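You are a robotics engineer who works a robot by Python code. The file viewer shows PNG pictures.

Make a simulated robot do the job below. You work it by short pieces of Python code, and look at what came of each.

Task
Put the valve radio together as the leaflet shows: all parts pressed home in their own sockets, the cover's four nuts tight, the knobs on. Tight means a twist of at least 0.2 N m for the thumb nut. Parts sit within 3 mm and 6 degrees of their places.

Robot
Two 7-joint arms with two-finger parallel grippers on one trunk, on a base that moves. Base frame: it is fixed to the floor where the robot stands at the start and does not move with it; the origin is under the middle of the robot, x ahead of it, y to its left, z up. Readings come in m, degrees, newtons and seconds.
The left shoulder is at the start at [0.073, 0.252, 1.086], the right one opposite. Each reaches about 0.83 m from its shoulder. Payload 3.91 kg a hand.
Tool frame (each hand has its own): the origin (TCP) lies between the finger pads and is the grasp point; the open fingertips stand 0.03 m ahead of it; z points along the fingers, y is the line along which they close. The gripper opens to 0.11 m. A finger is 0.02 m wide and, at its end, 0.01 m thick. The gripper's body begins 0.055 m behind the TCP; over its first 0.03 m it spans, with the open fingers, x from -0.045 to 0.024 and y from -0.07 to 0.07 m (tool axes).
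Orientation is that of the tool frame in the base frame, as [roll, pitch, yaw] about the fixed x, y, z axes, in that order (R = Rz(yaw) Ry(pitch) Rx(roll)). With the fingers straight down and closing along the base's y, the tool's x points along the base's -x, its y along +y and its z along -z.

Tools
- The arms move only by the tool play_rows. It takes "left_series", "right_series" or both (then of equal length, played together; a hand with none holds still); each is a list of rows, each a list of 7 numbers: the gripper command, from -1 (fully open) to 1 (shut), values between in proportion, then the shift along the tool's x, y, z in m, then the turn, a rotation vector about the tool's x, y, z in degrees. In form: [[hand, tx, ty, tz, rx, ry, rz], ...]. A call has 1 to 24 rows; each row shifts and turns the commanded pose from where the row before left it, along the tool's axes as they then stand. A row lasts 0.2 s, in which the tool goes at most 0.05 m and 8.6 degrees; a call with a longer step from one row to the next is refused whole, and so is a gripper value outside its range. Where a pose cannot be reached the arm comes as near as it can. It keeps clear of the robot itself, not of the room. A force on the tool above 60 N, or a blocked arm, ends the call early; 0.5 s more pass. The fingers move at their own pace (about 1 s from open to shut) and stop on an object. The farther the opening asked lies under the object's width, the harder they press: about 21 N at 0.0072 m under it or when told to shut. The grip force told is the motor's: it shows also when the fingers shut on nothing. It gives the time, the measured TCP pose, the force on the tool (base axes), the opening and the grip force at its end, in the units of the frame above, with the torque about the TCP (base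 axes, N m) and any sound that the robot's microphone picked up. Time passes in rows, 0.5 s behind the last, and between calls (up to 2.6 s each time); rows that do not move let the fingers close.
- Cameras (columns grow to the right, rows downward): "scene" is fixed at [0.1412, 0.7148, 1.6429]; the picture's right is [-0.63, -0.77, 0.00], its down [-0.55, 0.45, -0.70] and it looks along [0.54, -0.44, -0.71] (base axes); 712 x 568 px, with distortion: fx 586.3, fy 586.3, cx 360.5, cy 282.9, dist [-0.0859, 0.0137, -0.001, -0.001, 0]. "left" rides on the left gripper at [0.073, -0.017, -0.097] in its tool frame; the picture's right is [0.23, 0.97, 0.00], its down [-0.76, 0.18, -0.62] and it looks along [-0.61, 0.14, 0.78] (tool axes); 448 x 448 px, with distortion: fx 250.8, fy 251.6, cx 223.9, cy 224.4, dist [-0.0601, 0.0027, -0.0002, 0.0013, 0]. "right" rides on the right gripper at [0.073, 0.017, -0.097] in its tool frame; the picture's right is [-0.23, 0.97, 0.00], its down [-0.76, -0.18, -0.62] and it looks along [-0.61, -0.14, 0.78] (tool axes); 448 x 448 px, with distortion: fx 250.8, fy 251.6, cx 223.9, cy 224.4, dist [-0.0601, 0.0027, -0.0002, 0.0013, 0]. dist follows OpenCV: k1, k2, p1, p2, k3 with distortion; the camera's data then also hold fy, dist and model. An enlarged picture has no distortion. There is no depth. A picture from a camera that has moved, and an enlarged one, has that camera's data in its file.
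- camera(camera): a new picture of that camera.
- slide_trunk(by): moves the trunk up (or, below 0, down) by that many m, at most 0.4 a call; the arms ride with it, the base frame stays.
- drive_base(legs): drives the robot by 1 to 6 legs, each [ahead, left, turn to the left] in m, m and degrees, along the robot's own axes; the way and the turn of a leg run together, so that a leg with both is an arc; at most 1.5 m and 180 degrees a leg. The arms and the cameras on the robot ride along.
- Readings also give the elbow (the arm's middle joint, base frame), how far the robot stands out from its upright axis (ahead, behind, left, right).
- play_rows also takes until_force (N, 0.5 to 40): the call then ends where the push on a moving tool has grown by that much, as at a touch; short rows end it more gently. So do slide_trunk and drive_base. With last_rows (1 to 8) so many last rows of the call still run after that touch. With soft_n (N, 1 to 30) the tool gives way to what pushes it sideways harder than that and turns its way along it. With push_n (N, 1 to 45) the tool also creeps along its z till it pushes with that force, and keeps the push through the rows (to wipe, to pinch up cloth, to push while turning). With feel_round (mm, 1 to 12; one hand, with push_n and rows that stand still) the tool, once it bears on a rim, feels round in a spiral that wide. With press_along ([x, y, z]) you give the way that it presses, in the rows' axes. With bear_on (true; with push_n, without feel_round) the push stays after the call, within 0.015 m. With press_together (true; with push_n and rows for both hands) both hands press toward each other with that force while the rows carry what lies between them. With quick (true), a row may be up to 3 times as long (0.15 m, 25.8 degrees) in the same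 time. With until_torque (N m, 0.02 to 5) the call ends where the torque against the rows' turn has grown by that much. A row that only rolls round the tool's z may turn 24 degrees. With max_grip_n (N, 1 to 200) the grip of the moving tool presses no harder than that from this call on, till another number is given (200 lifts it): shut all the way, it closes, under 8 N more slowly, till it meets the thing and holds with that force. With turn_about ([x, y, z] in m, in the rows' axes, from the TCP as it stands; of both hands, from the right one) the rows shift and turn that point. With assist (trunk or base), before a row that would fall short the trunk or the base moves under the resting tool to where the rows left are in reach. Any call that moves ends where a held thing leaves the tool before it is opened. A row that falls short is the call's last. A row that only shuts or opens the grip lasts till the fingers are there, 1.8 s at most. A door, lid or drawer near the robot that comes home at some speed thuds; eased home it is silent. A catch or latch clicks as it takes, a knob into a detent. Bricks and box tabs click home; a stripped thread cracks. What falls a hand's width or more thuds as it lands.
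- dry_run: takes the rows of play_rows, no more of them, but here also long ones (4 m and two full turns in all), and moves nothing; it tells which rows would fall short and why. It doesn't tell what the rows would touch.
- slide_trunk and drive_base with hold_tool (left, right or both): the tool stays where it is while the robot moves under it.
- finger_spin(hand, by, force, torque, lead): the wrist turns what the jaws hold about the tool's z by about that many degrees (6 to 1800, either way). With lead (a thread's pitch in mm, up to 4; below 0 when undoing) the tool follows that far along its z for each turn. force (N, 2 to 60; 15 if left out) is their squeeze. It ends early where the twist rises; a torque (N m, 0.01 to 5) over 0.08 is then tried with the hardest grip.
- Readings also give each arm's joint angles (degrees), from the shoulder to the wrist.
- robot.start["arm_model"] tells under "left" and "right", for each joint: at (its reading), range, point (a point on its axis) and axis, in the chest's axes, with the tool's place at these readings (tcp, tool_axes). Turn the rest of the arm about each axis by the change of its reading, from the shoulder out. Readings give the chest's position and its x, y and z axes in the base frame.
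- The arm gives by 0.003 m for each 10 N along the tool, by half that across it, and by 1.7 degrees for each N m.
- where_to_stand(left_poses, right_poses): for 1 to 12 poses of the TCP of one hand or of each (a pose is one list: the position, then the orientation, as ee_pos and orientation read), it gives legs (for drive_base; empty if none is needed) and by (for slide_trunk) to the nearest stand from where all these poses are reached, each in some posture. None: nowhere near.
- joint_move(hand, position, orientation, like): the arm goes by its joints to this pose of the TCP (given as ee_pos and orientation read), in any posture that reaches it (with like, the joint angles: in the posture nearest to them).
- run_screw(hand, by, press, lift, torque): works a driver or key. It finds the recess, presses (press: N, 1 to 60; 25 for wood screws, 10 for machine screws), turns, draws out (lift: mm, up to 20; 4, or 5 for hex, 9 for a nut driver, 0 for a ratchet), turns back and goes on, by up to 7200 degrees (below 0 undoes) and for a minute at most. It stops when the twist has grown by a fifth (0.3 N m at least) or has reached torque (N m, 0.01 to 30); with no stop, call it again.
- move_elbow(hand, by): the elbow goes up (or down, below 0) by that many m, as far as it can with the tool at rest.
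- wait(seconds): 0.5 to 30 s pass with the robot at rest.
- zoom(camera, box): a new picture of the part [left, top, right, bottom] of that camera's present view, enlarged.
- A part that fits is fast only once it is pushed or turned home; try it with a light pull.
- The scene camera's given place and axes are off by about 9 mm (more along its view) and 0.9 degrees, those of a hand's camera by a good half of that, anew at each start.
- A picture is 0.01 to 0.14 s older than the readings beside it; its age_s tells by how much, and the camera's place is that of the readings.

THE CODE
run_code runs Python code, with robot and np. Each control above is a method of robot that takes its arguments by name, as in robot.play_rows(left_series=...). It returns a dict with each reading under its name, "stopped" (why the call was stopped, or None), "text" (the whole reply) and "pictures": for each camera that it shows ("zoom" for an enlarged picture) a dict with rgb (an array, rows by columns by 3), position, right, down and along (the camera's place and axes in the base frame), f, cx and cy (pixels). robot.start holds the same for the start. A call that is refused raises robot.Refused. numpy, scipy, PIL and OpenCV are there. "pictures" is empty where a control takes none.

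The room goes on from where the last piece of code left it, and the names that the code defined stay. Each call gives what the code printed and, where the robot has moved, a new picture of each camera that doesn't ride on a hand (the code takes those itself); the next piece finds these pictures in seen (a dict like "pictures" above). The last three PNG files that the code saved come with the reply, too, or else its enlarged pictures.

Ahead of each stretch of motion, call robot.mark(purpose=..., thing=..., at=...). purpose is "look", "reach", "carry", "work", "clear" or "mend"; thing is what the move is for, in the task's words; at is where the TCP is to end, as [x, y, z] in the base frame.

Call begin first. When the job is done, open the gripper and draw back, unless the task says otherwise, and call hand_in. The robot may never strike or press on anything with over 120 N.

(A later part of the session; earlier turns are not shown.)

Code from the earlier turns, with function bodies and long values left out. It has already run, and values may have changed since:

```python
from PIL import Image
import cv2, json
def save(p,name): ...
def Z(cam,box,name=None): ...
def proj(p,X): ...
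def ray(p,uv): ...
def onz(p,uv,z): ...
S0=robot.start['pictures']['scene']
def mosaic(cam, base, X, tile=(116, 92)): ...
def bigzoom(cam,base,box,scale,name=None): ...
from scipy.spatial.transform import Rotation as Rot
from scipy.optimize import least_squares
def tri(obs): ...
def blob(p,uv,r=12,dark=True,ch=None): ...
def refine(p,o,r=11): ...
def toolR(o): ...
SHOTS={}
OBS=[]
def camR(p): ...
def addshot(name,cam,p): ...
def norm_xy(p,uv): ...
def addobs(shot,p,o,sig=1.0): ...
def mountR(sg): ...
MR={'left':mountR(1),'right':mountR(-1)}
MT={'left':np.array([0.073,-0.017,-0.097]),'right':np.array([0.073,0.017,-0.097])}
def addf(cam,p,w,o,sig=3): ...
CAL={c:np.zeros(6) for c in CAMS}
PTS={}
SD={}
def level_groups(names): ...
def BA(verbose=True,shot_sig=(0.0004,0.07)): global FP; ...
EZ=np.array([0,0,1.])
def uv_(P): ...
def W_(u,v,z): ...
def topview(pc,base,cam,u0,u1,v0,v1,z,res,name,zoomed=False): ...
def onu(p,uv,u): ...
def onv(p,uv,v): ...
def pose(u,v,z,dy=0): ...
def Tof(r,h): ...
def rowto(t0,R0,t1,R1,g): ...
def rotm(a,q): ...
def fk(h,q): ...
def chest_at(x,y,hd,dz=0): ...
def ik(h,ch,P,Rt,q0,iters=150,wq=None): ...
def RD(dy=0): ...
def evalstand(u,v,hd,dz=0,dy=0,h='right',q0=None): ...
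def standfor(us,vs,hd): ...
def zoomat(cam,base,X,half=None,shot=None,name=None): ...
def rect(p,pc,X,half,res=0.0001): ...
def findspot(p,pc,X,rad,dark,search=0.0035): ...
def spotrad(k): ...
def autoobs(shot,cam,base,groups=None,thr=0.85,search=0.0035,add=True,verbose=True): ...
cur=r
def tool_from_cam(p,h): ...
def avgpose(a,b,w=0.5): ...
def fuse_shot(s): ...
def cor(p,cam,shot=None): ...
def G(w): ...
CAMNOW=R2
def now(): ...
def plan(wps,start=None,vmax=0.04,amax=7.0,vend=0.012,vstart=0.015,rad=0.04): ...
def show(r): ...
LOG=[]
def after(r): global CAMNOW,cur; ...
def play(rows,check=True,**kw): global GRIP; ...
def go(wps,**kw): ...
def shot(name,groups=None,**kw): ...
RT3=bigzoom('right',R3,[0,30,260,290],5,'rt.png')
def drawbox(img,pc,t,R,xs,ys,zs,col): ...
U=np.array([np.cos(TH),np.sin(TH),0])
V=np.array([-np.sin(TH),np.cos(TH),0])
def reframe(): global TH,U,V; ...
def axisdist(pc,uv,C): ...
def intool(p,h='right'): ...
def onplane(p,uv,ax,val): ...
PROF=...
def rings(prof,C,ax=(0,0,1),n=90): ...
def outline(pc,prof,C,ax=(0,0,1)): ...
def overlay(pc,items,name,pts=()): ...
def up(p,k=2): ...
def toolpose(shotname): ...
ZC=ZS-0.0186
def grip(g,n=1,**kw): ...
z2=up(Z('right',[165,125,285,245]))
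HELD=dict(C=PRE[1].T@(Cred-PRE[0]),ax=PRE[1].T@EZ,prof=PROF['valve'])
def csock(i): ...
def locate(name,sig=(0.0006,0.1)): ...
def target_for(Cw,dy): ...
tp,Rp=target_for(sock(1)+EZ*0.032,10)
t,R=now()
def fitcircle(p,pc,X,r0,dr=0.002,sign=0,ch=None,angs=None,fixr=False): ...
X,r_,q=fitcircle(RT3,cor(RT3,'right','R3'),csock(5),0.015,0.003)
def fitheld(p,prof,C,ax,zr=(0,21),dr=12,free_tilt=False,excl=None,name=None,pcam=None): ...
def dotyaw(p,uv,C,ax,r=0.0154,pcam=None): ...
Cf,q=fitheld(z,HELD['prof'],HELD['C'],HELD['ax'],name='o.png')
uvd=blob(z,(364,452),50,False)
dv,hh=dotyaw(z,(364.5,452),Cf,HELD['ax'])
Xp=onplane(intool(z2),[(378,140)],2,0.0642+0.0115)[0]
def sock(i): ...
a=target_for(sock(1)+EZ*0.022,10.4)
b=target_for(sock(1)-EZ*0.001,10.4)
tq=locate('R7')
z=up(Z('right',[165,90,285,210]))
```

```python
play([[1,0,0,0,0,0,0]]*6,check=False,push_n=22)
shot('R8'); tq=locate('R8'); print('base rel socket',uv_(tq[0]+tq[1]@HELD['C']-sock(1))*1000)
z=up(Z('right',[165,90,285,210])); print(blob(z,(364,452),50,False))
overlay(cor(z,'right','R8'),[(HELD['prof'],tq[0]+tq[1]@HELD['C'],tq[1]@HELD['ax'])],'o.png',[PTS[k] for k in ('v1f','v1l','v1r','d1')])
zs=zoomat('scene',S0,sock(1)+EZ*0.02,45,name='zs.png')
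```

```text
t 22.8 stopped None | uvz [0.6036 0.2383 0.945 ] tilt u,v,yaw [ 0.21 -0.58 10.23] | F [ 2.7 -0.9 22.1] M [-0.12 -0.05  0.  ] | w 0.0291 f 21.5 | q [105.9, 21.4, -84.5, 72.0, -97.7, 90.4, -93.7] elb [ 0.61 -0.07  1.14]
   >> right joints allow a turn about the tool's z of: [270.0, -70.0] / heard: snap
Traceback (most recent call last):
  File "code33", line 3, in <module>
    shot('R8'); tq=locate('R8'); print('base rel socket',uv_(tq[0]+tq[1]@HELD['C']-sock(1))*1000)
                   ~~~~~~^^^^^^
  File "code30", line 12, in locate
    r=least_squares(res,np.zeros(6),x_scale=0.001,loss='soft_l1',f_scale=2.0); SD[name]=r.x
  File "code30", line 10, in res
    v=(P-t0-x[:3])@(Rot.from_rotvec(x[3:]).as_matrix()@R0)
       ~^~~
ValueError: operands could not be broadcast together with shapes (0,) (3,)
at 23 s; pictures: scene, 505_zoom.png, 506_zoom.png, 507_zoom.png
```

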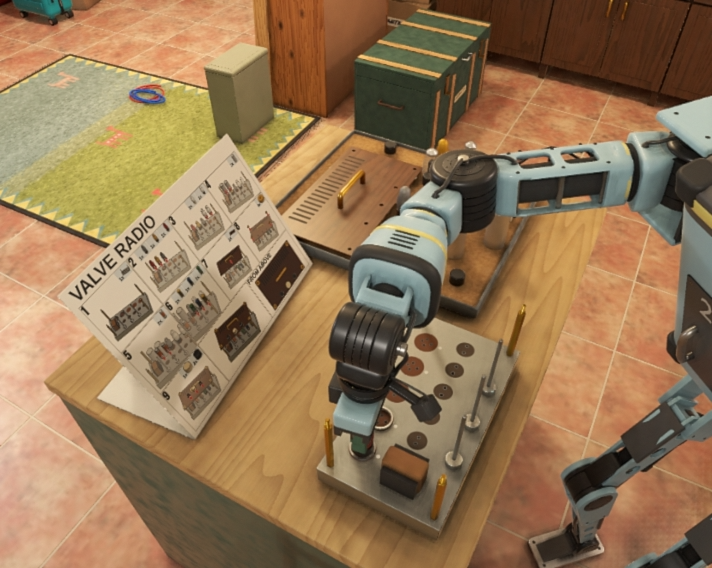

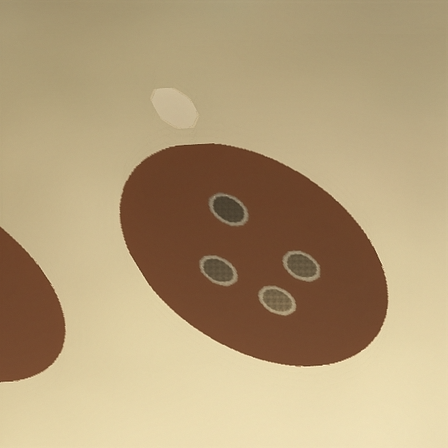

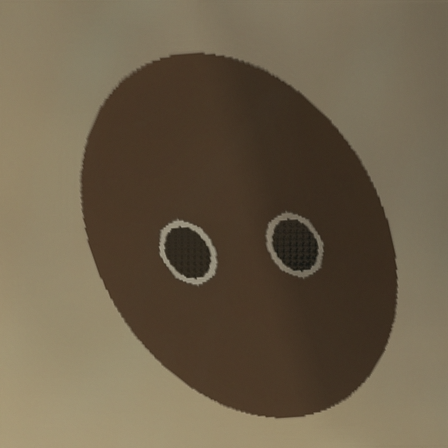

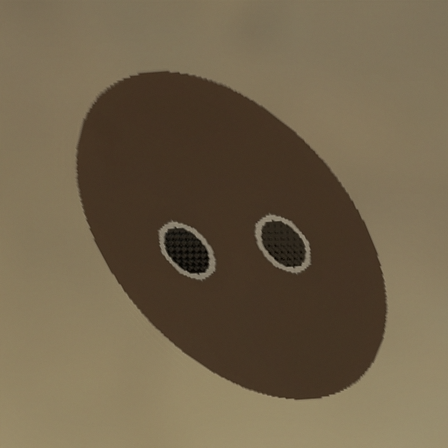

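```python
def findspot(p,pc,X,rad,dark,search=0.0035):
    res=0.0001; n=int((search+rad*2.0)/res)
    a=np.arange(-n,n+1)*res
    G_=X+a[:,None,None]*U+a[None,:,None]*V
    q=proj(pc,G_.reshape(-1,3)).reshape(2*n+1,2*n+1,2).astype(np.float32)
    hh,ww=p['rgb'].shape[:2]; c=q[n,n]
    if not(10<c[0]<ww-10 and 10<c[1]<hh-10): return None,0
    g=cv2.remap(cv2.GaussianBlur(p['rgb'].astype(np.float32).mean(2),(0,0),0.8),q[...,0],q[...,1],cv2.INTER_CUBIC,borderMode=cv2.BORDER_REPLICATE)
    m=int(rad*(1.45 if dark else 1.6)/res); b=np.arange(-m,m+1)*res; rr=np.hypot(*np.meshgrid(b,b))
    if dark: Ts=[(np.where(rr<rad,0.0,np.where(rr<rad+0.0007,1.2,0.55)),3.0)]+[(np.where(rr<rad+0.00008,0.0,np.where(rr<rad+0.00055,1.0,o)),1.2) for o in (0.0,0.3)]
    else: Ts=[((rr<rad)*1.0,2.0)]
    best=(None,0)
    for T,s in Ts:
        T=cv2.GaussianBlur(T.astype(np.float32),(0,0),s)
        M=cv2.matchTemplate(g,T,cv2.TM_CCOEFF_NORMED)
        _,mx,_,(j,i)=cv2.minMaxLoc(M)
        if not(0<i<M.shape[0]-1 and 0<j<M.shape[1]-1) or mx<best[1]: continue
        di=0.5*(M[i-1,j]-M[i+1,j])/(M[i-1,j]-2*M[i,j]+M[i+1,j]); dj=0.5*(M[i,j-1]-M[i,j+1])/(M[i,j-1]-2*M[i,j]+M[i,j+1])
        best=(proj(pc,X+(i+di+m-n)*res*U+(j+dj+m-n)*res*V)[0],mx)
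    return best
CAMNOW=robot.camera(camera='right')['pictures']['right']; print(uv_(tool_from_cam(CAMNOW,'right')[0]))
shot('R8',thr=0.82); tq=locate('R8',(0.001,0.3)); print('base rel socket',uv_(tq[0]+tq[1]@HELD['C']-sock(1))*1000)
autoobs('x','scene',S0,add=False)
z=up(Z('right',[165,90,285,210])); print(blob(z,(364,452),50,False))
overlay(cor(z,'right','R8'),[(HELD['prof'],sock(1),EZ)],'o.png',[PTS[k] for k in ('d1',)])
zs=zoomat('scene',S0,sock(1)+EZ*0.02,45,name='zs.png')
```

```text
[0.6041 0.238  0.9445]
R8 13 offset mm [0.81 0.56] spread [0.21 0.26]
locate R8 13 delta [-1.27  0.32 -0.1 ] [-0.15 -0.28 -0.05] rms 0.75
base rel socket [-0.5992  0.2412  0.3262]
x 17 offset mm [-0.01 -0.02] spread [0.05 0.05]
[362.0947 453.1282]
at 23 s; pictures: o.png, zs.png
```

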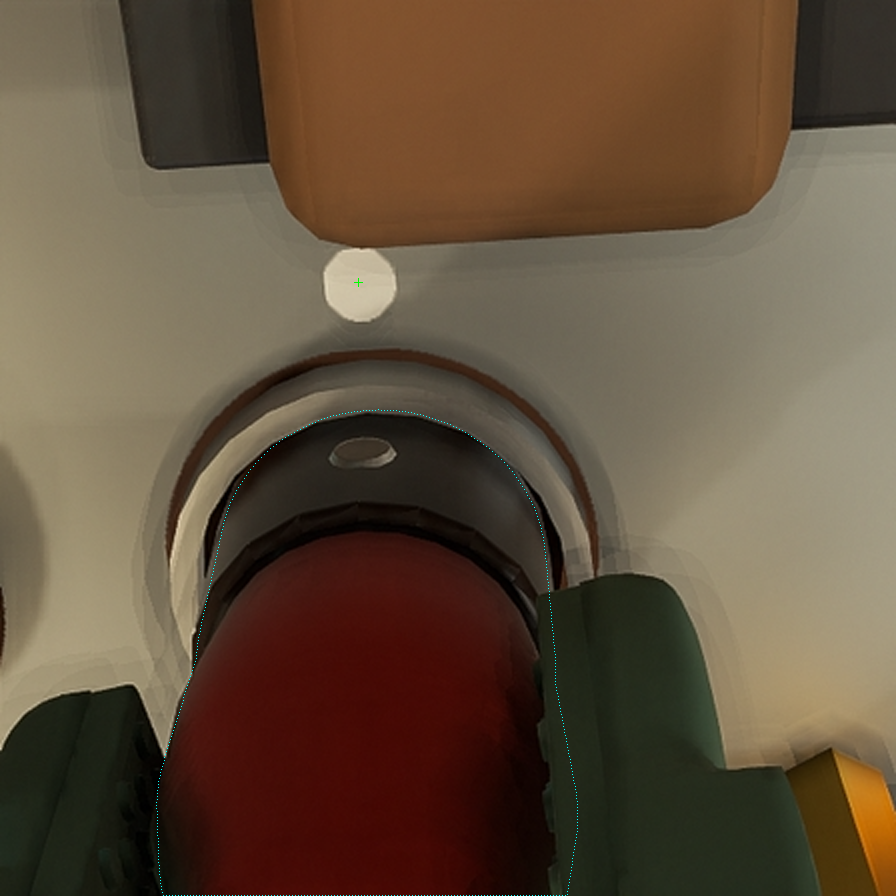

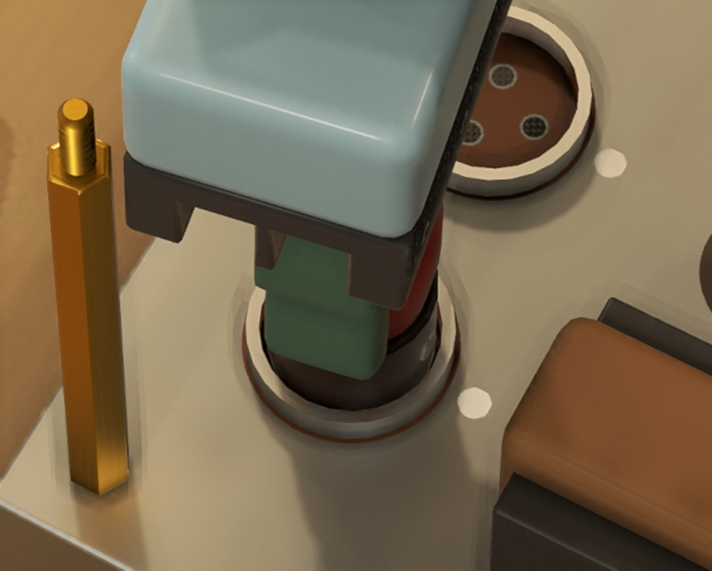

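```python
robot.mark(purpose='clear',thing='red valve',at=[float(x) for x in sock(1)+EZ*0.13])
t,R=tq
rows=[[G(0.044),0,0,0,0,0,0]]
GRIP=G(0.044)
rows+=plan([(t+EZ*0.07,R,G(0.044))],start=tq,vmax=0.03,vstart=0.012,vend=0.02)
play(rows,check=False)
shot('R9',thr=0.82); tq=locate('R9')
z=up(Z('right',[150,40,290,180])); 
overlay(cor(z,'right','R9'),[(HELD['prof'],sock(1),EZ)],'o.png',[PTS[k] for k in ('d1',)])
Camb=W_(0.7903,-0.4902,ZC)
robot.mark(purpose='reach',thing='amber valve',at=[float(x) for x in Camb+EZ*0.064])
t,R=tq
rows=plan([(W_(0.625,0.17,1.06),RD(8),G(0.05),0.05),(Camb+EZ*0.185+V*0.03,RD(-15),G(0.05),0.07),(Camb+EZ*0.108,RD(-15),G(0.05))],start=tq,vmax=0.048); print(len(rows))
play(rows)
z=up(Z('right',[165,105,285,225])); t,R=now()
Ct,q=fitheld(z,PROF['valve'],R.T@(Camb-t),R.T@EZ,zr=(0,76),dr=20,name='o2.png'); print(Ct,q,uv_(t+R@Ct))
```

```text
t 24.5 stopped None | uvz [0.6045 0.2365 1.0027] tilt u,v,yaw [-0.04 -0.15 10.24] | F [ 0.2 -0.4  0.5] M [0. 0. 0.] | w 0.0446 f 0.1 | q [110.8, 21.8, -82.2, 72.7, -94.2, 96.0, -93.4] elb [ 0.61 -0.07  1.16]
   >> right joints allow a turn about the tool's z of: [270.0, -70.0]
R9 22 offset mm [1.57 0.46] spread [0.06 0.07]
locate R9 22 delta [-0.64 -0.33  0.04] [-0.03 -0.09 -0.06] rms 0.53
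20
t 29.0 stopped None | uvz [ 0.7931 -0.4855  0.9713] tilt u,v,yaw [ -0.25   0.04 -14.52] | F [-0.1  0.3 -0.9] M [-0.   -0.01  0.05] | w 0.0497 f 0.1 | q [108.3, 111.4, -90.1, 78.2, -87.6, 86.1, -152.5] elb [ 0.49 -0.52  1.18]
   >> right joints allow a turn about the tool's z of: [320.0, -20.0]
[ 0.0022 -0.004   0.1097] 0.47651006711409394 [ 0.7898 -0.4893  0.8616]
at 29 s; pictures: scene, o.png, o2.png
```

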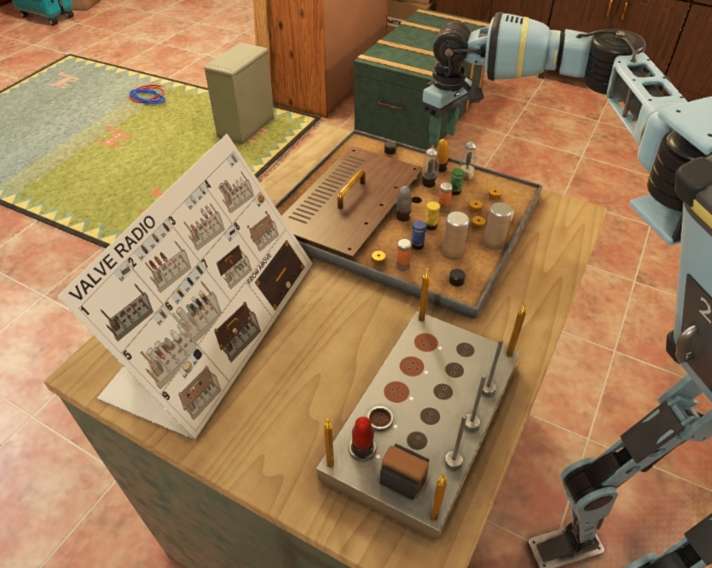

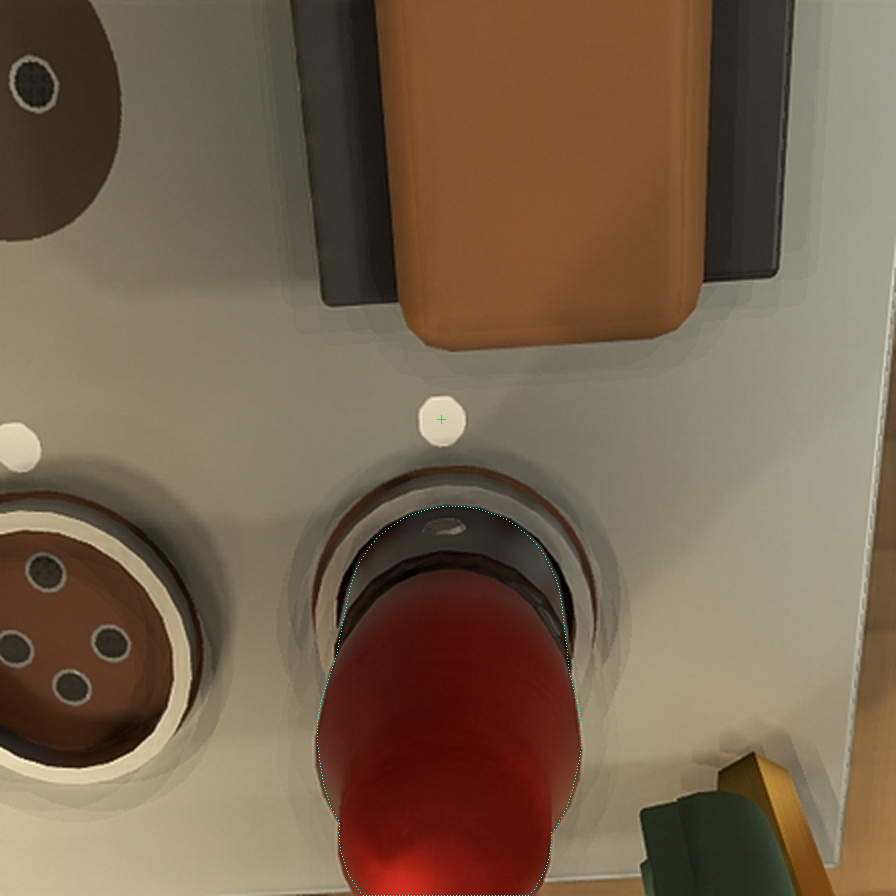

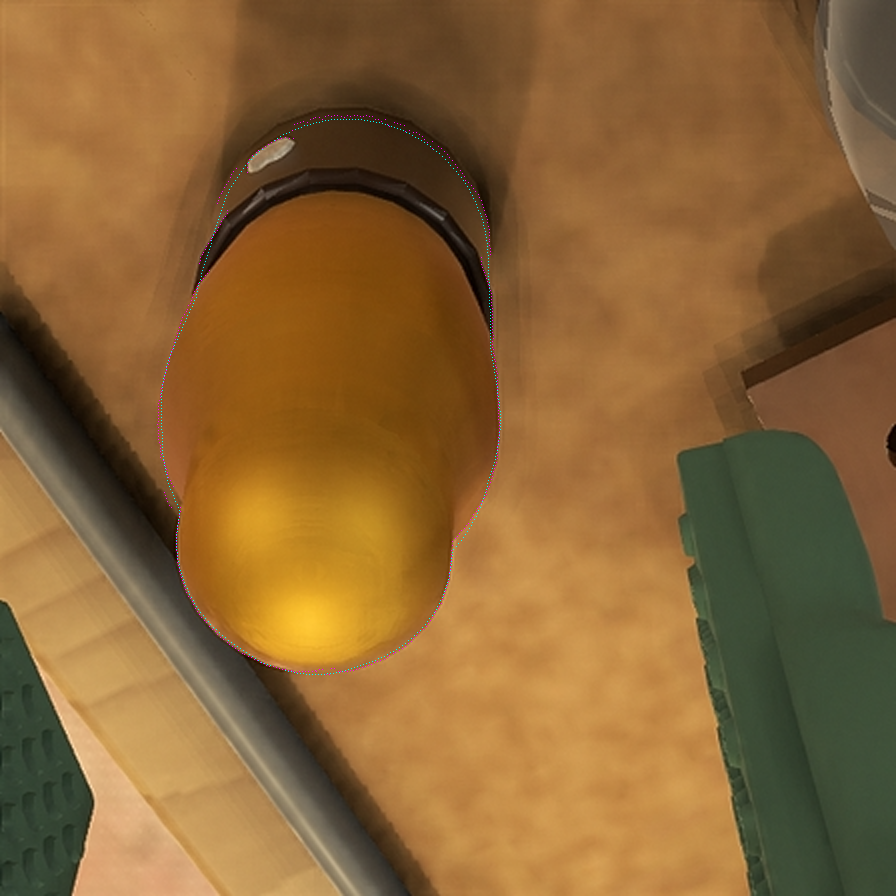

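```python
old=tool_from_cam(CAMNOW,'right'); c2=robot.camera(camera='right')['pictures']['right']; new=tool_from_cam(c2,'right')
print(uv_(old[0]),uv_(new[0]),uv_(np.array(cur['right_ee_pos'])))
z=up(Z('right',[165,105,285,225]))
Ct2,q=fitheld(z,PROF['valve'],Ct,R.T@EZ,zr=(0,76),dr=14,name='o2.png'); print(Ct,Ct2,q)
D=np.array([np.r_[(a[1].T@(b[0]-a[0]))*1000,np.degrees(Rot.from_matrix(a[1].T@b[1]).as_rotvec())] for a,b in LOG]); print(D.mean(0),D.std(0),len(D))
print(cur['text'])
```

```text
[ 0.7939 -0.4856  0.9707] [ 0.7939 -0.4856  0.9707] [ 0.7923 -0.4853  0.9719]
[ 0.0022 -0.004   0.1097] [ 0.0022 -0.004   0.1097] 0.5369127516778524
[-0.5853 -0.4055  0.3538  0.0472 -0.1061  0.0268] [0.6983 0.9106 0.8113 0.063  0.0724 0.0798] 11
t: 29.0
left_ee_pos: [0.0218, 0.3646, 1.2713]
left_orientation: [-179.9, 0.0, -110.2]
left_wrist_force: [0.2, -0.3, 0.1]
left_moment: [0.01, 0.02, 0.02]
left_gripper_width: 0.1102
left_finger_force: 0.1
left_joint angles: [12.5, 139.4, 42.2, 110.5, 143.5, -90.9, 45.0]
left_elbow: [-0.2498, 0.2241, 1.4318]
right_ee_pos: [0.9197, -0.132, 0.9719]
right_orientation: [-179.7, -0.1, -171.2]
right_wrist_force: [-0.2, 0.2, -0.9]
right_moment: [0.0, -0.01, 0.05]
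right_gripper_width: 0.0497
right_finger_force: 0.1
right_joint angles: [108.3, 111.4, -90.1, 78.2, -87.6, 86.1, -152.5]
right_elbow: [0.6545, -0.288, 1.1805]
right joints allow a turn about the tool's z of: [320.0, -20.0]
trunk travel left (down, up): [-0.433, 0.082]
robot x, y, heading: [0.1286, -0.0488, 69.6]
stands out: [0.406, 0.28, 0.533, 0.818]
chest position: [0.1447, -0.0201, 1.1817]
chest axes: [[0.3201, 0.8633, -0.3902], [-0.9376, 0.3477, 0.0], [0.1357, 0.3658, 0.9207]]
at 29 s; pictures: o2.png
```

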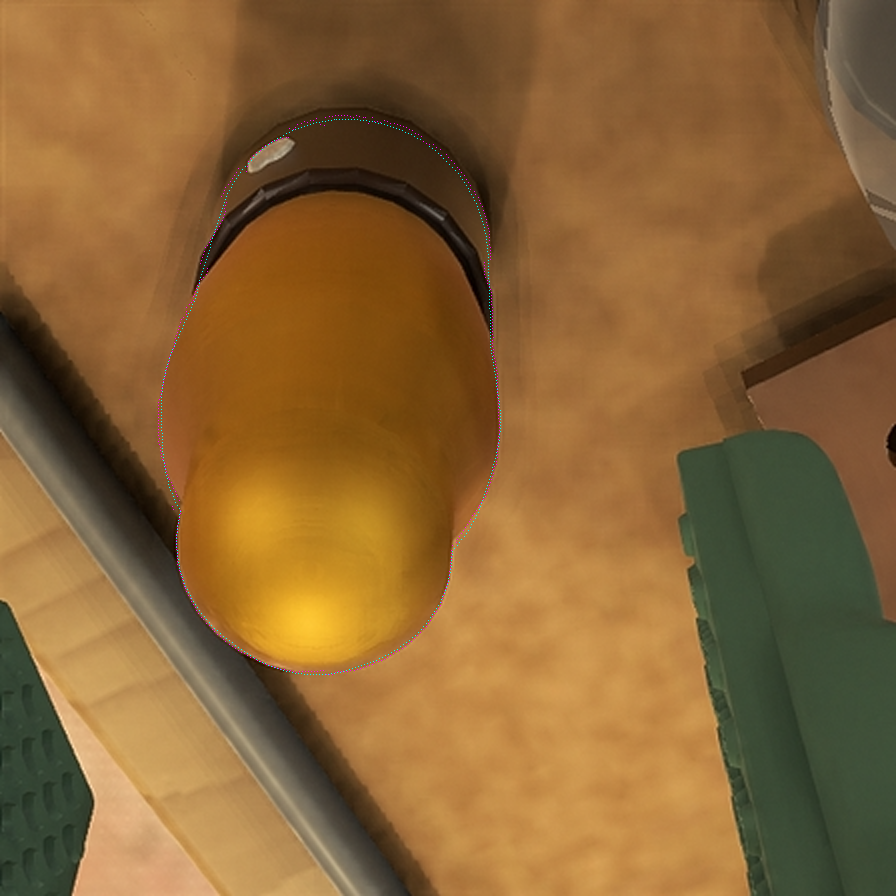

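```python
NS=[9]
def newshot(sig=(0.0006,0.1),**kw):
    NS[0]+=1; n='R%d'%NS[0]; shot(n,thr=0.82,**kw)
    if not any(o[0]==n for o in OBS): SD[n]=np.zeros(6); print('no marks seen'); return n,toolpose(n)
    return n,locate(n,sig)
def pick(Cw,prof,hg,dy,wopen,name='o.png',zr=(0,21),box=[165,115,285,235]):
    global HELD
    rows=plan([(Cw+EZ*(hg+0.022),RD(dy),G(wopen),0.01),(Cw+EZ*hg,RD(dy),G(wopen-0.004))],vmax=0.02,vstart=0.012,vend=0.004)
    rows+=[[rows[-1][0],0,0,0,0,0,0],[1,0,0,0,0,0,0]]
    play(rows); t,R=now()
    z=up(Z('right',box)); C0=R.T@(Cw-t); ax=R.T@EZ
    C,q=fitheld(z,prof,C0,ax,zr=zr,dr=14,name=name); print('held',C0,C,round(q,2))
    HELD=dict(C=C,ax=ax,prof=prof,zr=zr,box=box); return z
def carry(Cw,dy,zc=1.06,via=(),hover=0.032):
    t,R=now(); tp,Rp=target_for(Cw+EZ*hover,dy)
    wps=[(t+EZ*0.018,R,1.0,0.002),(np.r_[t[:2],zc],R,1.0,0.045)]+[(W_(u,v,zc),Rp,1.0,0.06) for u,v in via]+[(np.r_[tp[:2],zc],Rp,1.0,0.045),(tp,Rp,1.0)]
    rows=plan(wps,vmax=0.049,vstart=0.008,vend=0.012); print('rows',len(rows)); return rows
t,R=now(); Camb=t+R@Ct2
z=pick(Camb,PROF['valve'],0.064,-15,0.048)
```

```text
t 30.7 stopped None | uvz [ 0.7908 -0.4902  0.9264] tilt u,v,yaw [ -0.03   0.18 -15.24] | F [0.2 0.  0.6] M [-0.02  0.01 -0.03] | w 0.0292 f 20.8 | q [108.9, 110.9, -97.9, 77.1, -85.6, 79.0, -152.8] elb [ 0.49 -0.52  1.17]
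   >> right joints allow a turn about the tool's z of: [320.0, -20.0]
held [0.001  0.0007 0.0648] [0.0007 0.0001 0.0648] 0.72
at 31 s; pictures: scene, o.png
```

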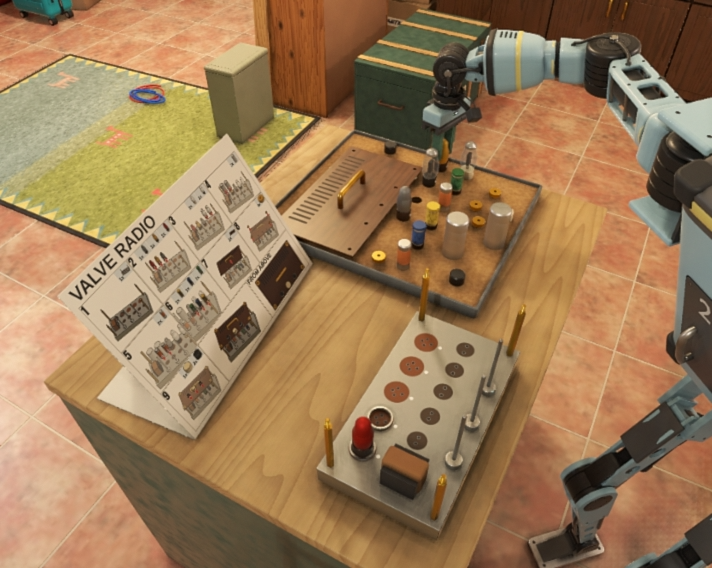

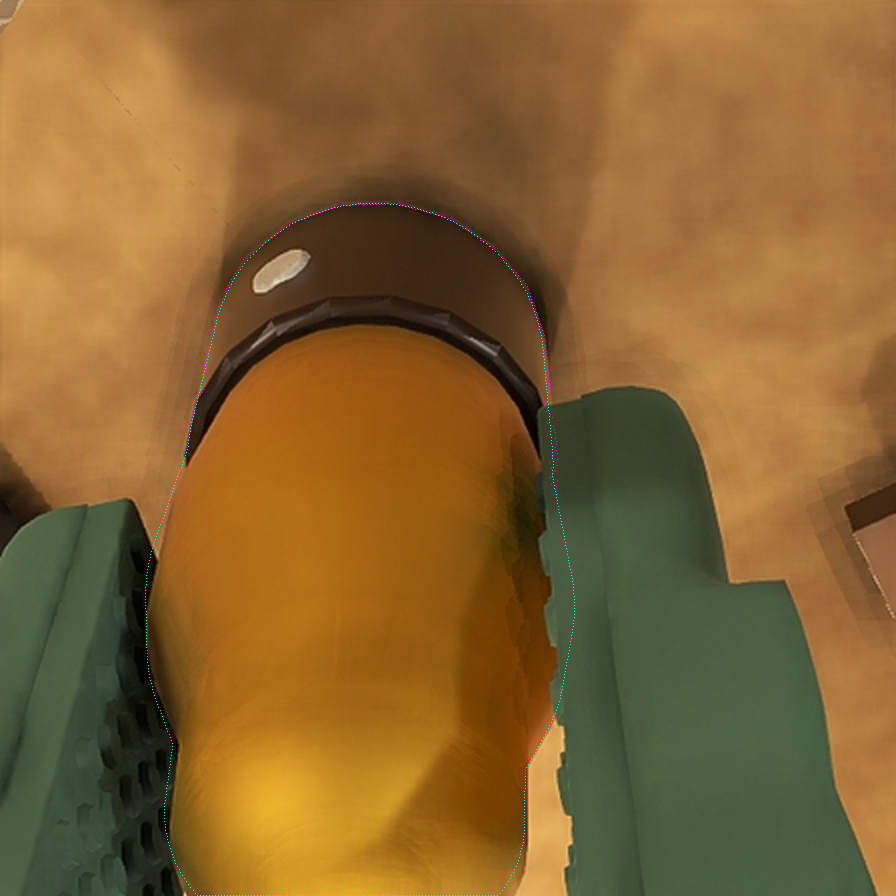

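```python
def finddot(z,guess_dy):
    pt=intool(z); a=np.radians(guess_dy); X=HELD['C']+HELD['ax']*0.0115+0.0157*np.array([np.cos(a),np.sin(a),0])
    uv0=proj(pt,X)[0]; uv=blob(z,uv0,55,False)
    dv,hh=dotyaw(z,uv,HELD['C'],HELD['ax'],0.0157); ang=np.degrees(np.arctan2(dv[1],dv[0]))
    print('dot',uv0.round(1),uv.round(1),'height',round(hh*1000,1),'tool angle',round(ang,2)); return ang
dy=finddot(z,-15)
robot.mark(purpose='carry',thing='amber valve',at=[float(x) for x in sock(2)+EZ*0.064])
play(carry(sock(2),dy,via=[(0.70,-0.02)]))
def hovercheck(Cw,name='o.png',pts=()):
    n,tq=newshot(); z=up(Z('right',[165,95,285,215]))
    C,q=fitheld(z,HELD['prof'],HELD['C'],HELD['ax'],zr=HELD['zr'],dr=10); print('held',HELD['C'],C,round(q,2)); HELD['C']=C
    print('base rel socket mm',(uv_(tq[0]+tq[1]@C-Cw)*1000).round(1))
    overlay(cor(z,'right',n),[(HELD['prof'],tq[0]+tq[1]@C,tq[1]@HELD['ax'])],name,[PTS[k] for k in pts]); return tq,z
tq,z=hovercheck(sock(2),pts=['v2f','v2l','v2r','d2']); dy=finddot(z,dy)
```

```text
dot [278.6 263.5] [279.6 270. ] height 13.2 tool angle -14.13
rows 23
t 35.8 stopped None | uvz [0.6029 0.1828 0.9779] tilt u,v,yaw [  0.06   0.2  -13.87] | F [-0.1 -0.1  0.2] M [-0.04  0.02  0.01] | w 0.0291 f 20.6 | q [104.8, 31.3, -79.3, 87.0, -97.0, 96.0, -65.1] elb [ 0.63 -0.12  1.14]
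   >> right joints allow a turn about the tool's z of: [240.0, -100.0]
R10 26 offset mm [0.96 1.46] spread [0.11 0.25]
locate R10 26 delta [-0.9  -0.07 -0.45] [-0.05 -0.24 -0.04] rms 0.61
held [0.0007 0.0001 0.0648] [0.0006 0.     0.0648] 0.59
base rel socket mm [-2.8  0.  32.8]
dot [281.7 413. ] [280.6 420.7] height 13.2 tool angle -13.96
at 36 s; pictures: scene, o.png
```

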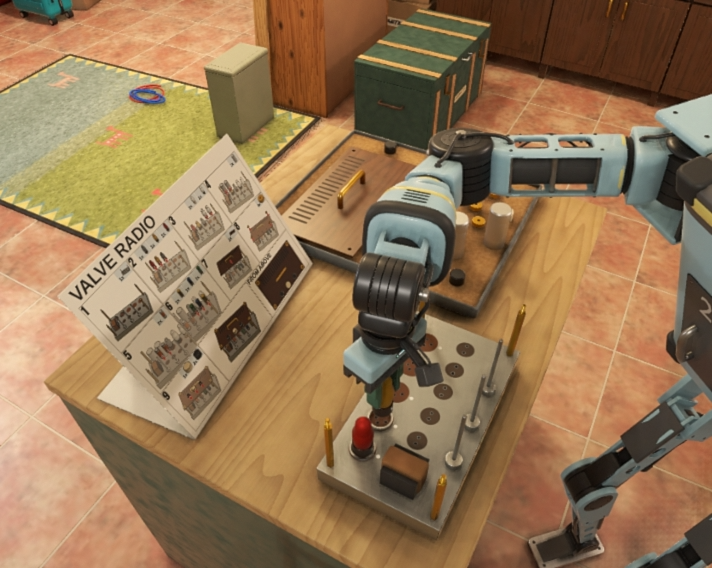

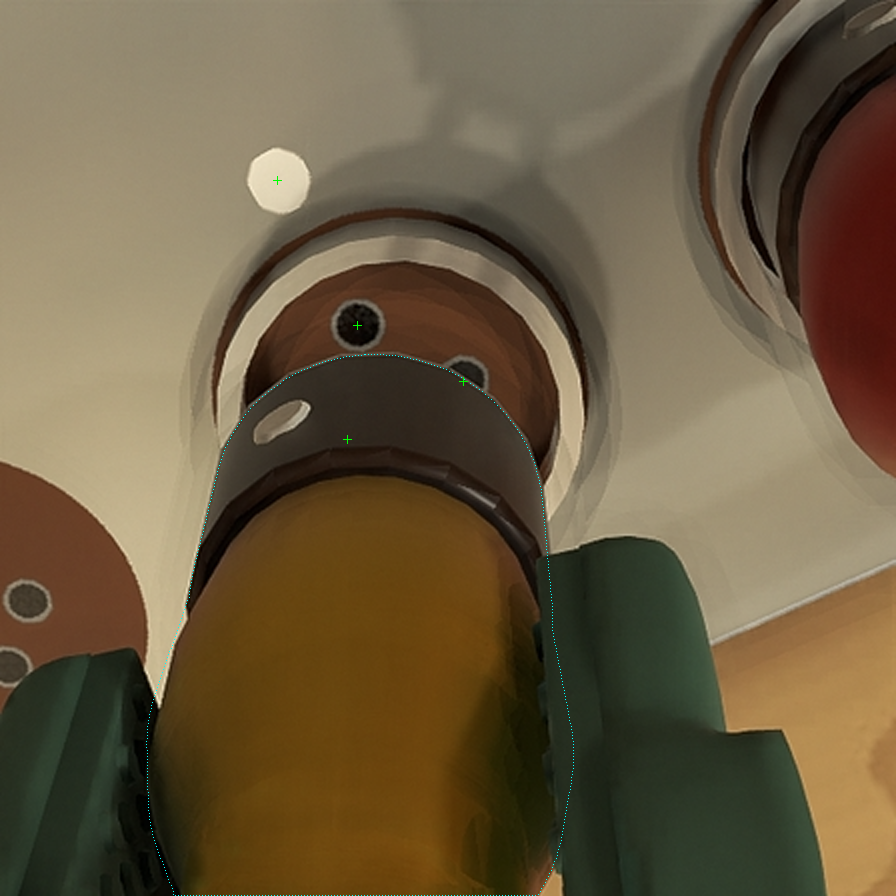

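```python
def remount():
    pairs=LOG+[(SHOTS[s]['ee'],(SHOTS[s]['raw'][0]-SHOTS[s]['raw'][1]@MR['right'].T@MT['right'],SHOTS[s]['raw'][1]@MR['right'].T)) for s in ('R0','R1','R2')]
    D=np.array([np.r_[a[1].T@(b[0]-a[0]),Rot.from_matrix(a[1].T@b[1]).as_rotvec()] for a,b in pairs]).mean(0)
    Rd=Rot.from_rotvec(D[3:]).as_matrix(); MT['right']=Rd@MT['right']+D[:3]; MR['right']=Rd@MR['right']
    M=np.diag([1,-1,1.]); MT['left']=M@MT['right']; MR['left']=M@MR['right']@np.diag([-1,1,1.])
    LOG.clear(); print(MT,MR['right'])
    for s in SHOTS:
        if 'ee' in SHOTS[s]: fuse_shot(s)
remount()
OBS[:]=[o for o in OBS if o[0]!='R8']; SHOTS.pop('R8'); SD.pop('R8')
import time; t_=time.time()
old={k:PTS[k].copy() for k in PTS}
sg=BA(shot_sig=(0.00045,0.07)); reframe(); print(time.time()-t_)
for k in ('Dred','Dgrey','Dgb','TcapB','Tgb','v1f','v5f','pBL','pFR','Tnut3'): print(k,uv_(PTS[k]),uv_(PTS[k]-old[k])*1000,sg[k]*1000)
```

```text
{'left': array([ 0.0726, -0.0169, -0.0966]), 'right': array([ 0.0726,  0.0169, -0.0966])} [[-0.2269 -0.7621 -0.6064]
 [ 0.9739 -0.1773 -0.1417]
 [ 0.0005 -0.6227  0.7825]]
scene [-3.1  0.1 -9.3] [-0.06 -0.61 -1.01] +- [1.3 1.3 1.3] [0.06 0.07 0.06]
left [ 5.5 -5.1 -0.8] [ 0.24  0.37 -0.29] +- [0.3 0.7 1.1] [0.09 0.08 0.07]
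right [ 6.7 -1.4  4.2] [-0.08 -0.4   0.25] +- [0.2 0.6 1.1] [0.06 0.04 0.04]
fp [0.0096 0.0297 0.0007] rms 0.5 finger res [-0.2 -0.1 -0.2  0.8  0.3 -0.3  0.1 -0.9 -0.  -0.4  0.1  0.2  0.3  0.1 -0.1 -0.1  0.1  0.1  0.3 -0.3 -0.3  0.4]
worst [('L0', 'bFR', np.float64(2.4)), ('R4', 'TcapA', np.float64(2.2)), ('R0', 'bFR', np.float64(1.8)), ('R10', 'd3', np.float64(1.6)), ('R4', 'TcapB', np.float64(1.5)), ('L1', 'pFR', np.float64(1.5))]
shots {'L0': [0.19, -0.09, 0.24, -0.03, -0.11, 0.05], 'R0': [-0.09, -0.02, -0.03, -0.0, 0.02, -0.01], 'L1': [-0.03, 0.21, -0.24, 0.05, 0.1, -0.05], 'R1': [-0.23, 0.05, -0.46, -0.04, 0.18, 0.07], 'R2': [-0.21, -0.21, -0.34, -0.01, 0.04, 0.03], 'R3': [0.09, 0.25, -0.03, 0.11, 0.04, -0.03], 'R4': [0.38, -0.21, 0.14, -0.02, -0.02, -0.0], 'R5': [0.04, 0.07, 0.31, 0.01, -0.01, -0.01], 'R6': [0.19, -0.06, 0.7, -0.06, -0.07, -0.02], 'R7': [-0.4, 0.42, -0.09, 0.02, 0.03, 0.02], 'R9': [0.04, -0.25, 0.19, 0.0, -0.01, -0.02], 'R10': [0.01, -0.15, -0.32, -0.02, -0.08, -0.02]}
TH 23.284735814108174 [23.2892 23.2842 23.2809]
2.463606834411621
Dred [ 0.775  -0.3543  0.8716] [ 0.134  -0.1142 -0.0353] [0.7364 0.4549 1.4317]
Dgrey [ 0.775  -0.2864  0.8713] [ 0.1624 -0.0863 -0.0196] [0.6629 0.4407 1.363 ]
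Dgb [ 0.7753 -0.4221  0.8714] [ 0.0956 -0.1635 -0.0099] [1.041  0.6886 1.9288]
TcapB [ 0.7261 -0.3544  0.9206] [-0.0265 -0.0326  0.0663] [0.6323 0.4224 1.5422]
Tgb [ 0.7907 -0.4221  0.9496] [ 0.0006 -0.1947 -0.014 ] [1.4837 0.7658 1.8841]
v1f [0.5955 0.2391 0.8798] [ 0.49    0.3677 -0.3466] [0.5049 0.3229 1.2721]
v5f [0.5955 0.0151 0.8798] [ 0.3074  0.0785 -0.3513] [0.511  0.2637 1.2675]
pBL [0.6329 0.2819 0.9998] [ 0.5003  0.3551 -0.1928] [0.6058 0.4683 1.2776]
pFR [ 0.4731 -0.0278  0.9999] [-0.0583  0.0671 -0.1876] [0.5172 0.2896 1.2784]
Tnut3 [ 0.6416 -0.338   0.8731] [ 0.0439 -0.011  -0.0605] [0.8337 0.7213 1.8028]
at 36 s; pictures: none, as the robot has not moved
```

```python
ZS=float(PTS['v3f'][2]); ZC=0.8614
C,q=fitheld(z,HELD['prof'],HELD['C'],HELD['ax'],zr=HELD['zr'],dr=10); HELD['C']=C; print(C); tq=toolpose('R10'); print(uv_(tq[0]+tq[1]@C-sock(2))*1000)
def insert(Cw,dy,tq,thing,h0=0.02,uf=8):
    a=target_for(Cw+EZ*h0,dy); b=target_for(Cw-EZ*0.001,dy)
    robot.mark(purpose='work',thing=thing,at=[float(x) for x in b[0]])
    go([(a[0],a[1],1.0,0.003),(b[0],b[1],1.0)],start=tq,vmax=0.005,vstart=0.005,vend=0.004,until_force=uf)
    n,tq=newshot(); d=uv_(tq[0]+tq[1]@HELD['C']-Cw)*1000; print('base rel socket',d.round(1)); return d
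def press(Cw,f=20,n=5):
    play([[1,0,0,0,0,0,0]]*n,check=False,push_n=f)
    n,tq=newshot((0.001,0.3)); d=uv_(tq[0]+tq[1]@HELD['C']-Cw)*1000; print('base rel socket',d.round(1))
    z=up(Z('right',[165,95,285,215])); overlay(cor(z,'right',n),[(HELD['prof'],Cw,EZ)],'o.png'); return tq,d
d=insert(sock(2),dy,tq,'amber valve')
if d[2]<9:
    tq,d=press(sock(2)); r=after(robot.wait(seconds=0.5))
```

```text
[ 0.0005 -0.      0.0648]
[-3.0285  0.1152 33.1858]
t 37.6 stopped stopped in row 7 (right hand): the force on the tool changed by as much as was asked; the commanded pose now lies on the row's line, as far along as the tool got | uvz [0.6074 0.1819 0.9603] tilt u,v,yaw [  0.14   0.27 -13.95] | F [ 1.1  0.2 -0.9] M [ 0.02 -0.02 -0.02] | w 0.0291 f 20.7 | q [104.8, 31.9, -81.6, 86.5, -97.1, 93.4, -65.9] elb [ 0.63 -0.13  1.14]
   >> right joints allow a turn about the tool's z of: [240.0, -100.0] / stopped in row 7 (right hand): the force on the tool changed by as much as was asked; the commanded pose now lies on the row's line, as far along as the tool got
R11 25 offset mm [-1.38  1.13] spread [0.21 0.31]
locate R11 25 delta [ 0.38  0.56 -0.11] [-0.09 -0.11  0.04] rms 0.53
base rel socket [ 2.3 -0.6 15.7]
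at 38 s; pictures: scene, 573_zoom.png, 574_zoom.png, 575_zoom.png
```

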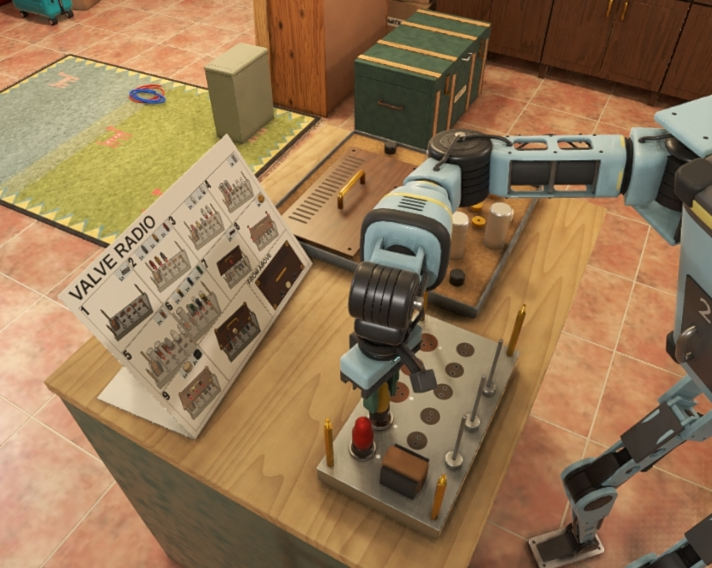

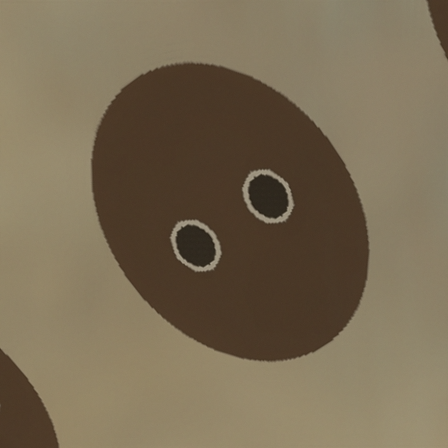

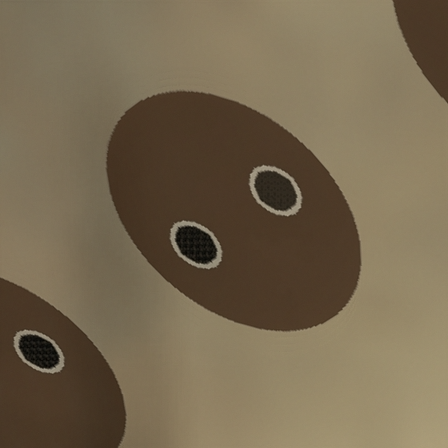

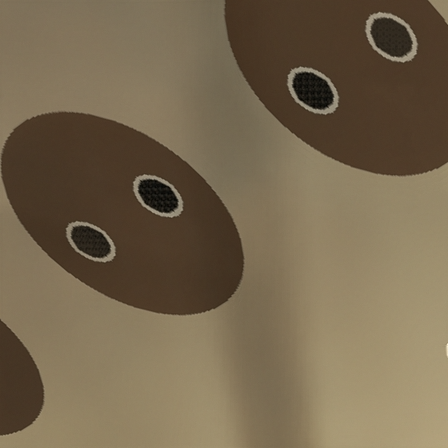

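```python
robot.mark(purpose='mend',thing='amber valve',at=[float(x) for x in sock(2)+EZ*0.08])
tq=toolpose('R11')
z=up(Z('right',[165,95,285,215])); C,q=fitheld(z,HELD['prof'],HELD['C'],HELD['ax'],zr=HELD['zr'],dr=10); print(HELD['C'],C); HELD['C']=C; finddot(z,dy)
d=tq[0]+tq[1]@C-sock(2); print(uv_(d)*1000)
dl=-d; dl[2]=0.0005
play([rowto(tq[0],tq[1],tq[0]+dl,tq[1],1.0)],check=False)
tq,z=hovercheck(sock(2),pts=['v2f','d2'])
```

```text
[ 0.0005 -0.      0.0648] [0.0008 0.0001 0.0648]
dot [282.4 410. ] [280.6 420.8] height 13.8 tool angle -13.88
[ 2.0874 -0.4515 15.7406]
t 38.2 stopped None | uvz [0.6046 0.1816 0.9606] tilt u,v,yaw [  0.03   0.21 -13.91] | F [ 0.1 -0.2 -0.6] M [ 0.01 -0.    0.02] | w 0.0291 f 21.0 | q [104.7, 31.8, -81.6, 87.0, -97.1, 93.5, -65.4] elb [ 0.63 -0.13  1.14]
   >> right joints allow a turn about the tool's z of: [240.0, -100.0]
R12 24 offset mm [-1.28 -1.29] spread [0.1  0.17]
locate R12 24 delta [ 0.23  0.53 -0.36] [ 0.02 -0.06  0.06] rms 0.35
held [0.0008 0.0001 0.0648] [0.0008 0.0001 0.0648] 0.83
base rel socket mm [-0.8 -0.6 15.7]
at 38 s; pictures: scene, o.png
```

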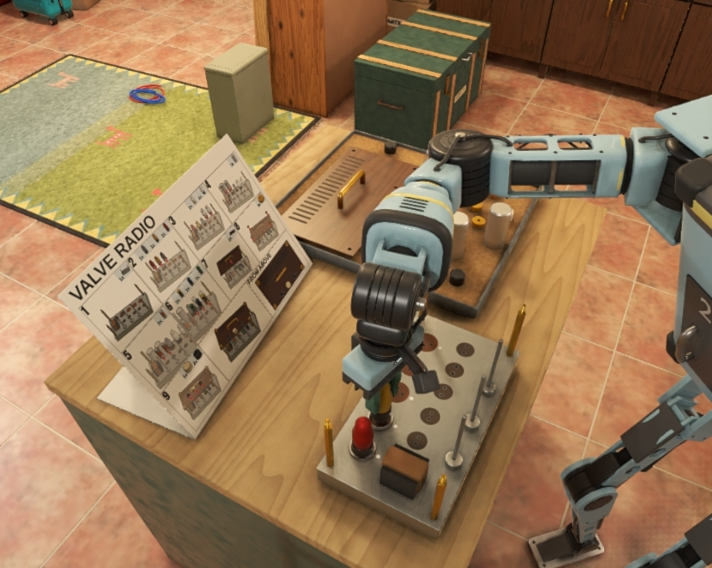

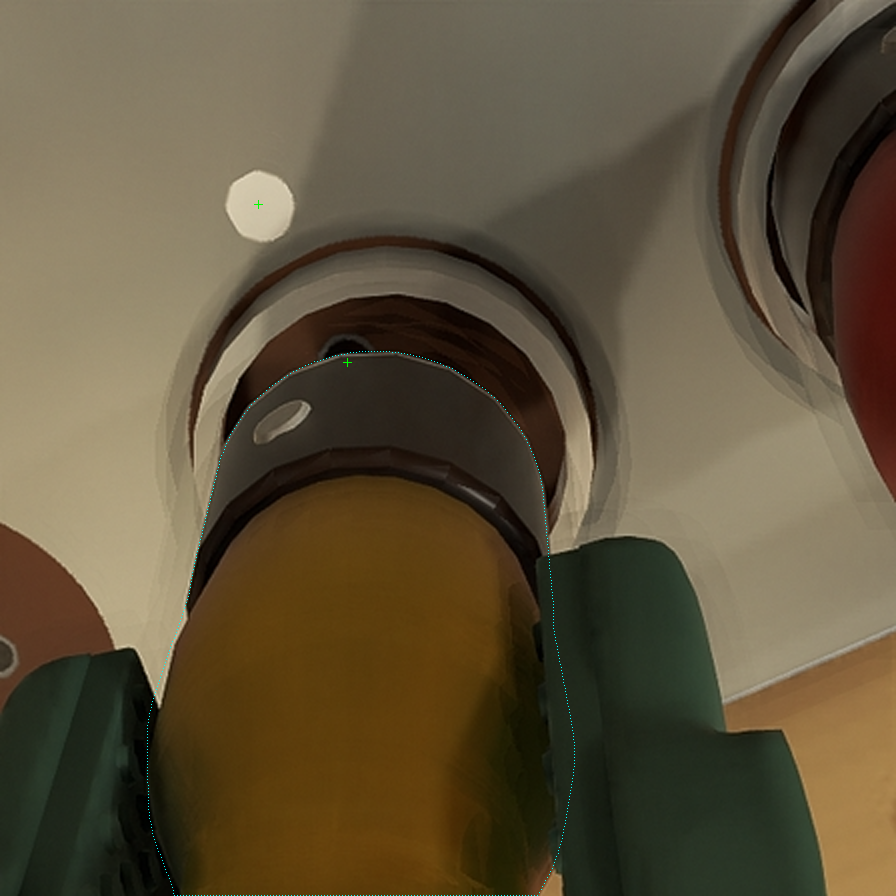

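```python
robot.mark(purpose='work',thing='amber valve',at=[float(x) for x in sock(2)+EZ*0.0648])
t,R=tq
rows=plan([(t+0.0005*U+0.0005*V-EZ*0.001,R,1.0,0.0005),(t+0.0005*U+0.0005*V-EZ*0.0165,R,1.0)],start=tq,vmax=0.004,vstart=0.002,vend=0.004)
play(rows,until_force=8)
n,tq=newshot(); d=uv_(tq[0]+tq[1]@HELD['C']-sock(2))*1000; print(d)
if d[2]<9:
    tq,d=press(sock(2)); r=after(robot.wait(seconds=0.5))
```

```text
t 39.8 stopped stopped in row 5 (right hand): the force on the tool changed by as much as was asked; the commanded pose now lies on the row's line, as far along as the tool got | uvz [0.6043 0.1829 0.951 ] tilt u,v,yaw [  0.12   0.21 -13.87] | F [ 0.1  1.2 -2.1] M [ 0.08 -0.   -0.02] | w 0.0291 f 21.1 | q [103.9, 31.6, -81.9, 86.5, -97.8, 92.7, -65.6] elb [ 0.63 -0.12  1.13]
   >> right joints allow a turn about the tool's z of: [240.0, -100.0] / stopped in row 5 (right hand): the force on the tool changed by as much as was asked; the commanded pose now lies on the row's line, as far along as the tool got
R13 25 offset mm [-0.48 -0.39] spread [0.14 0.36]
locate R13 25 delta [0.48 0.76 0.23] [-0.03 -0.06 -0.05] rms 0.48
[-0.9241  0.8133  6.6904]
t 41.0 stopped None | uvz [0.6049 0.1828 0.9465] tilt u,v,yaw [  0.37   0.25 -13.91] | F [-0.  -0.5 19.3] M [-0.11  0.05 -0.01] | w 0.0291 f 21.0 | q [103.3, 31.6, -82.0, 86.2, -98.2, 92.0, -65.8] elb [ 0.63 -0.13  1.13]
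   >> right joints allow a turn about the tool's z of: [240.0, -100.0] / heard: snap
R14 25 offset mm [ 1.01 -0.32] spread [0.07 0.12]
locate R14 25 delta [-0.17  0.56 -0.16] [-0.02 -0.08 -0.04] rms 0.39
base rel socket [-0.9  0.7  1.8]
t 41.5 stopped None | uvz [0.6049 0.1828 0.9465] tilt u,v,yaw [  0.36   0.24 -13.91] | F [-0.  -0.3 18.1] M [-0.15  0.06 -0.06] | w 0.0291 f 20.8 | q [103.3, 31.6, -82.0, 86.2, -98.2, 92.0, -65.8] elb [ 0.63 -0.13  1.13]
at 42 s; pictures: scene, o.png
```

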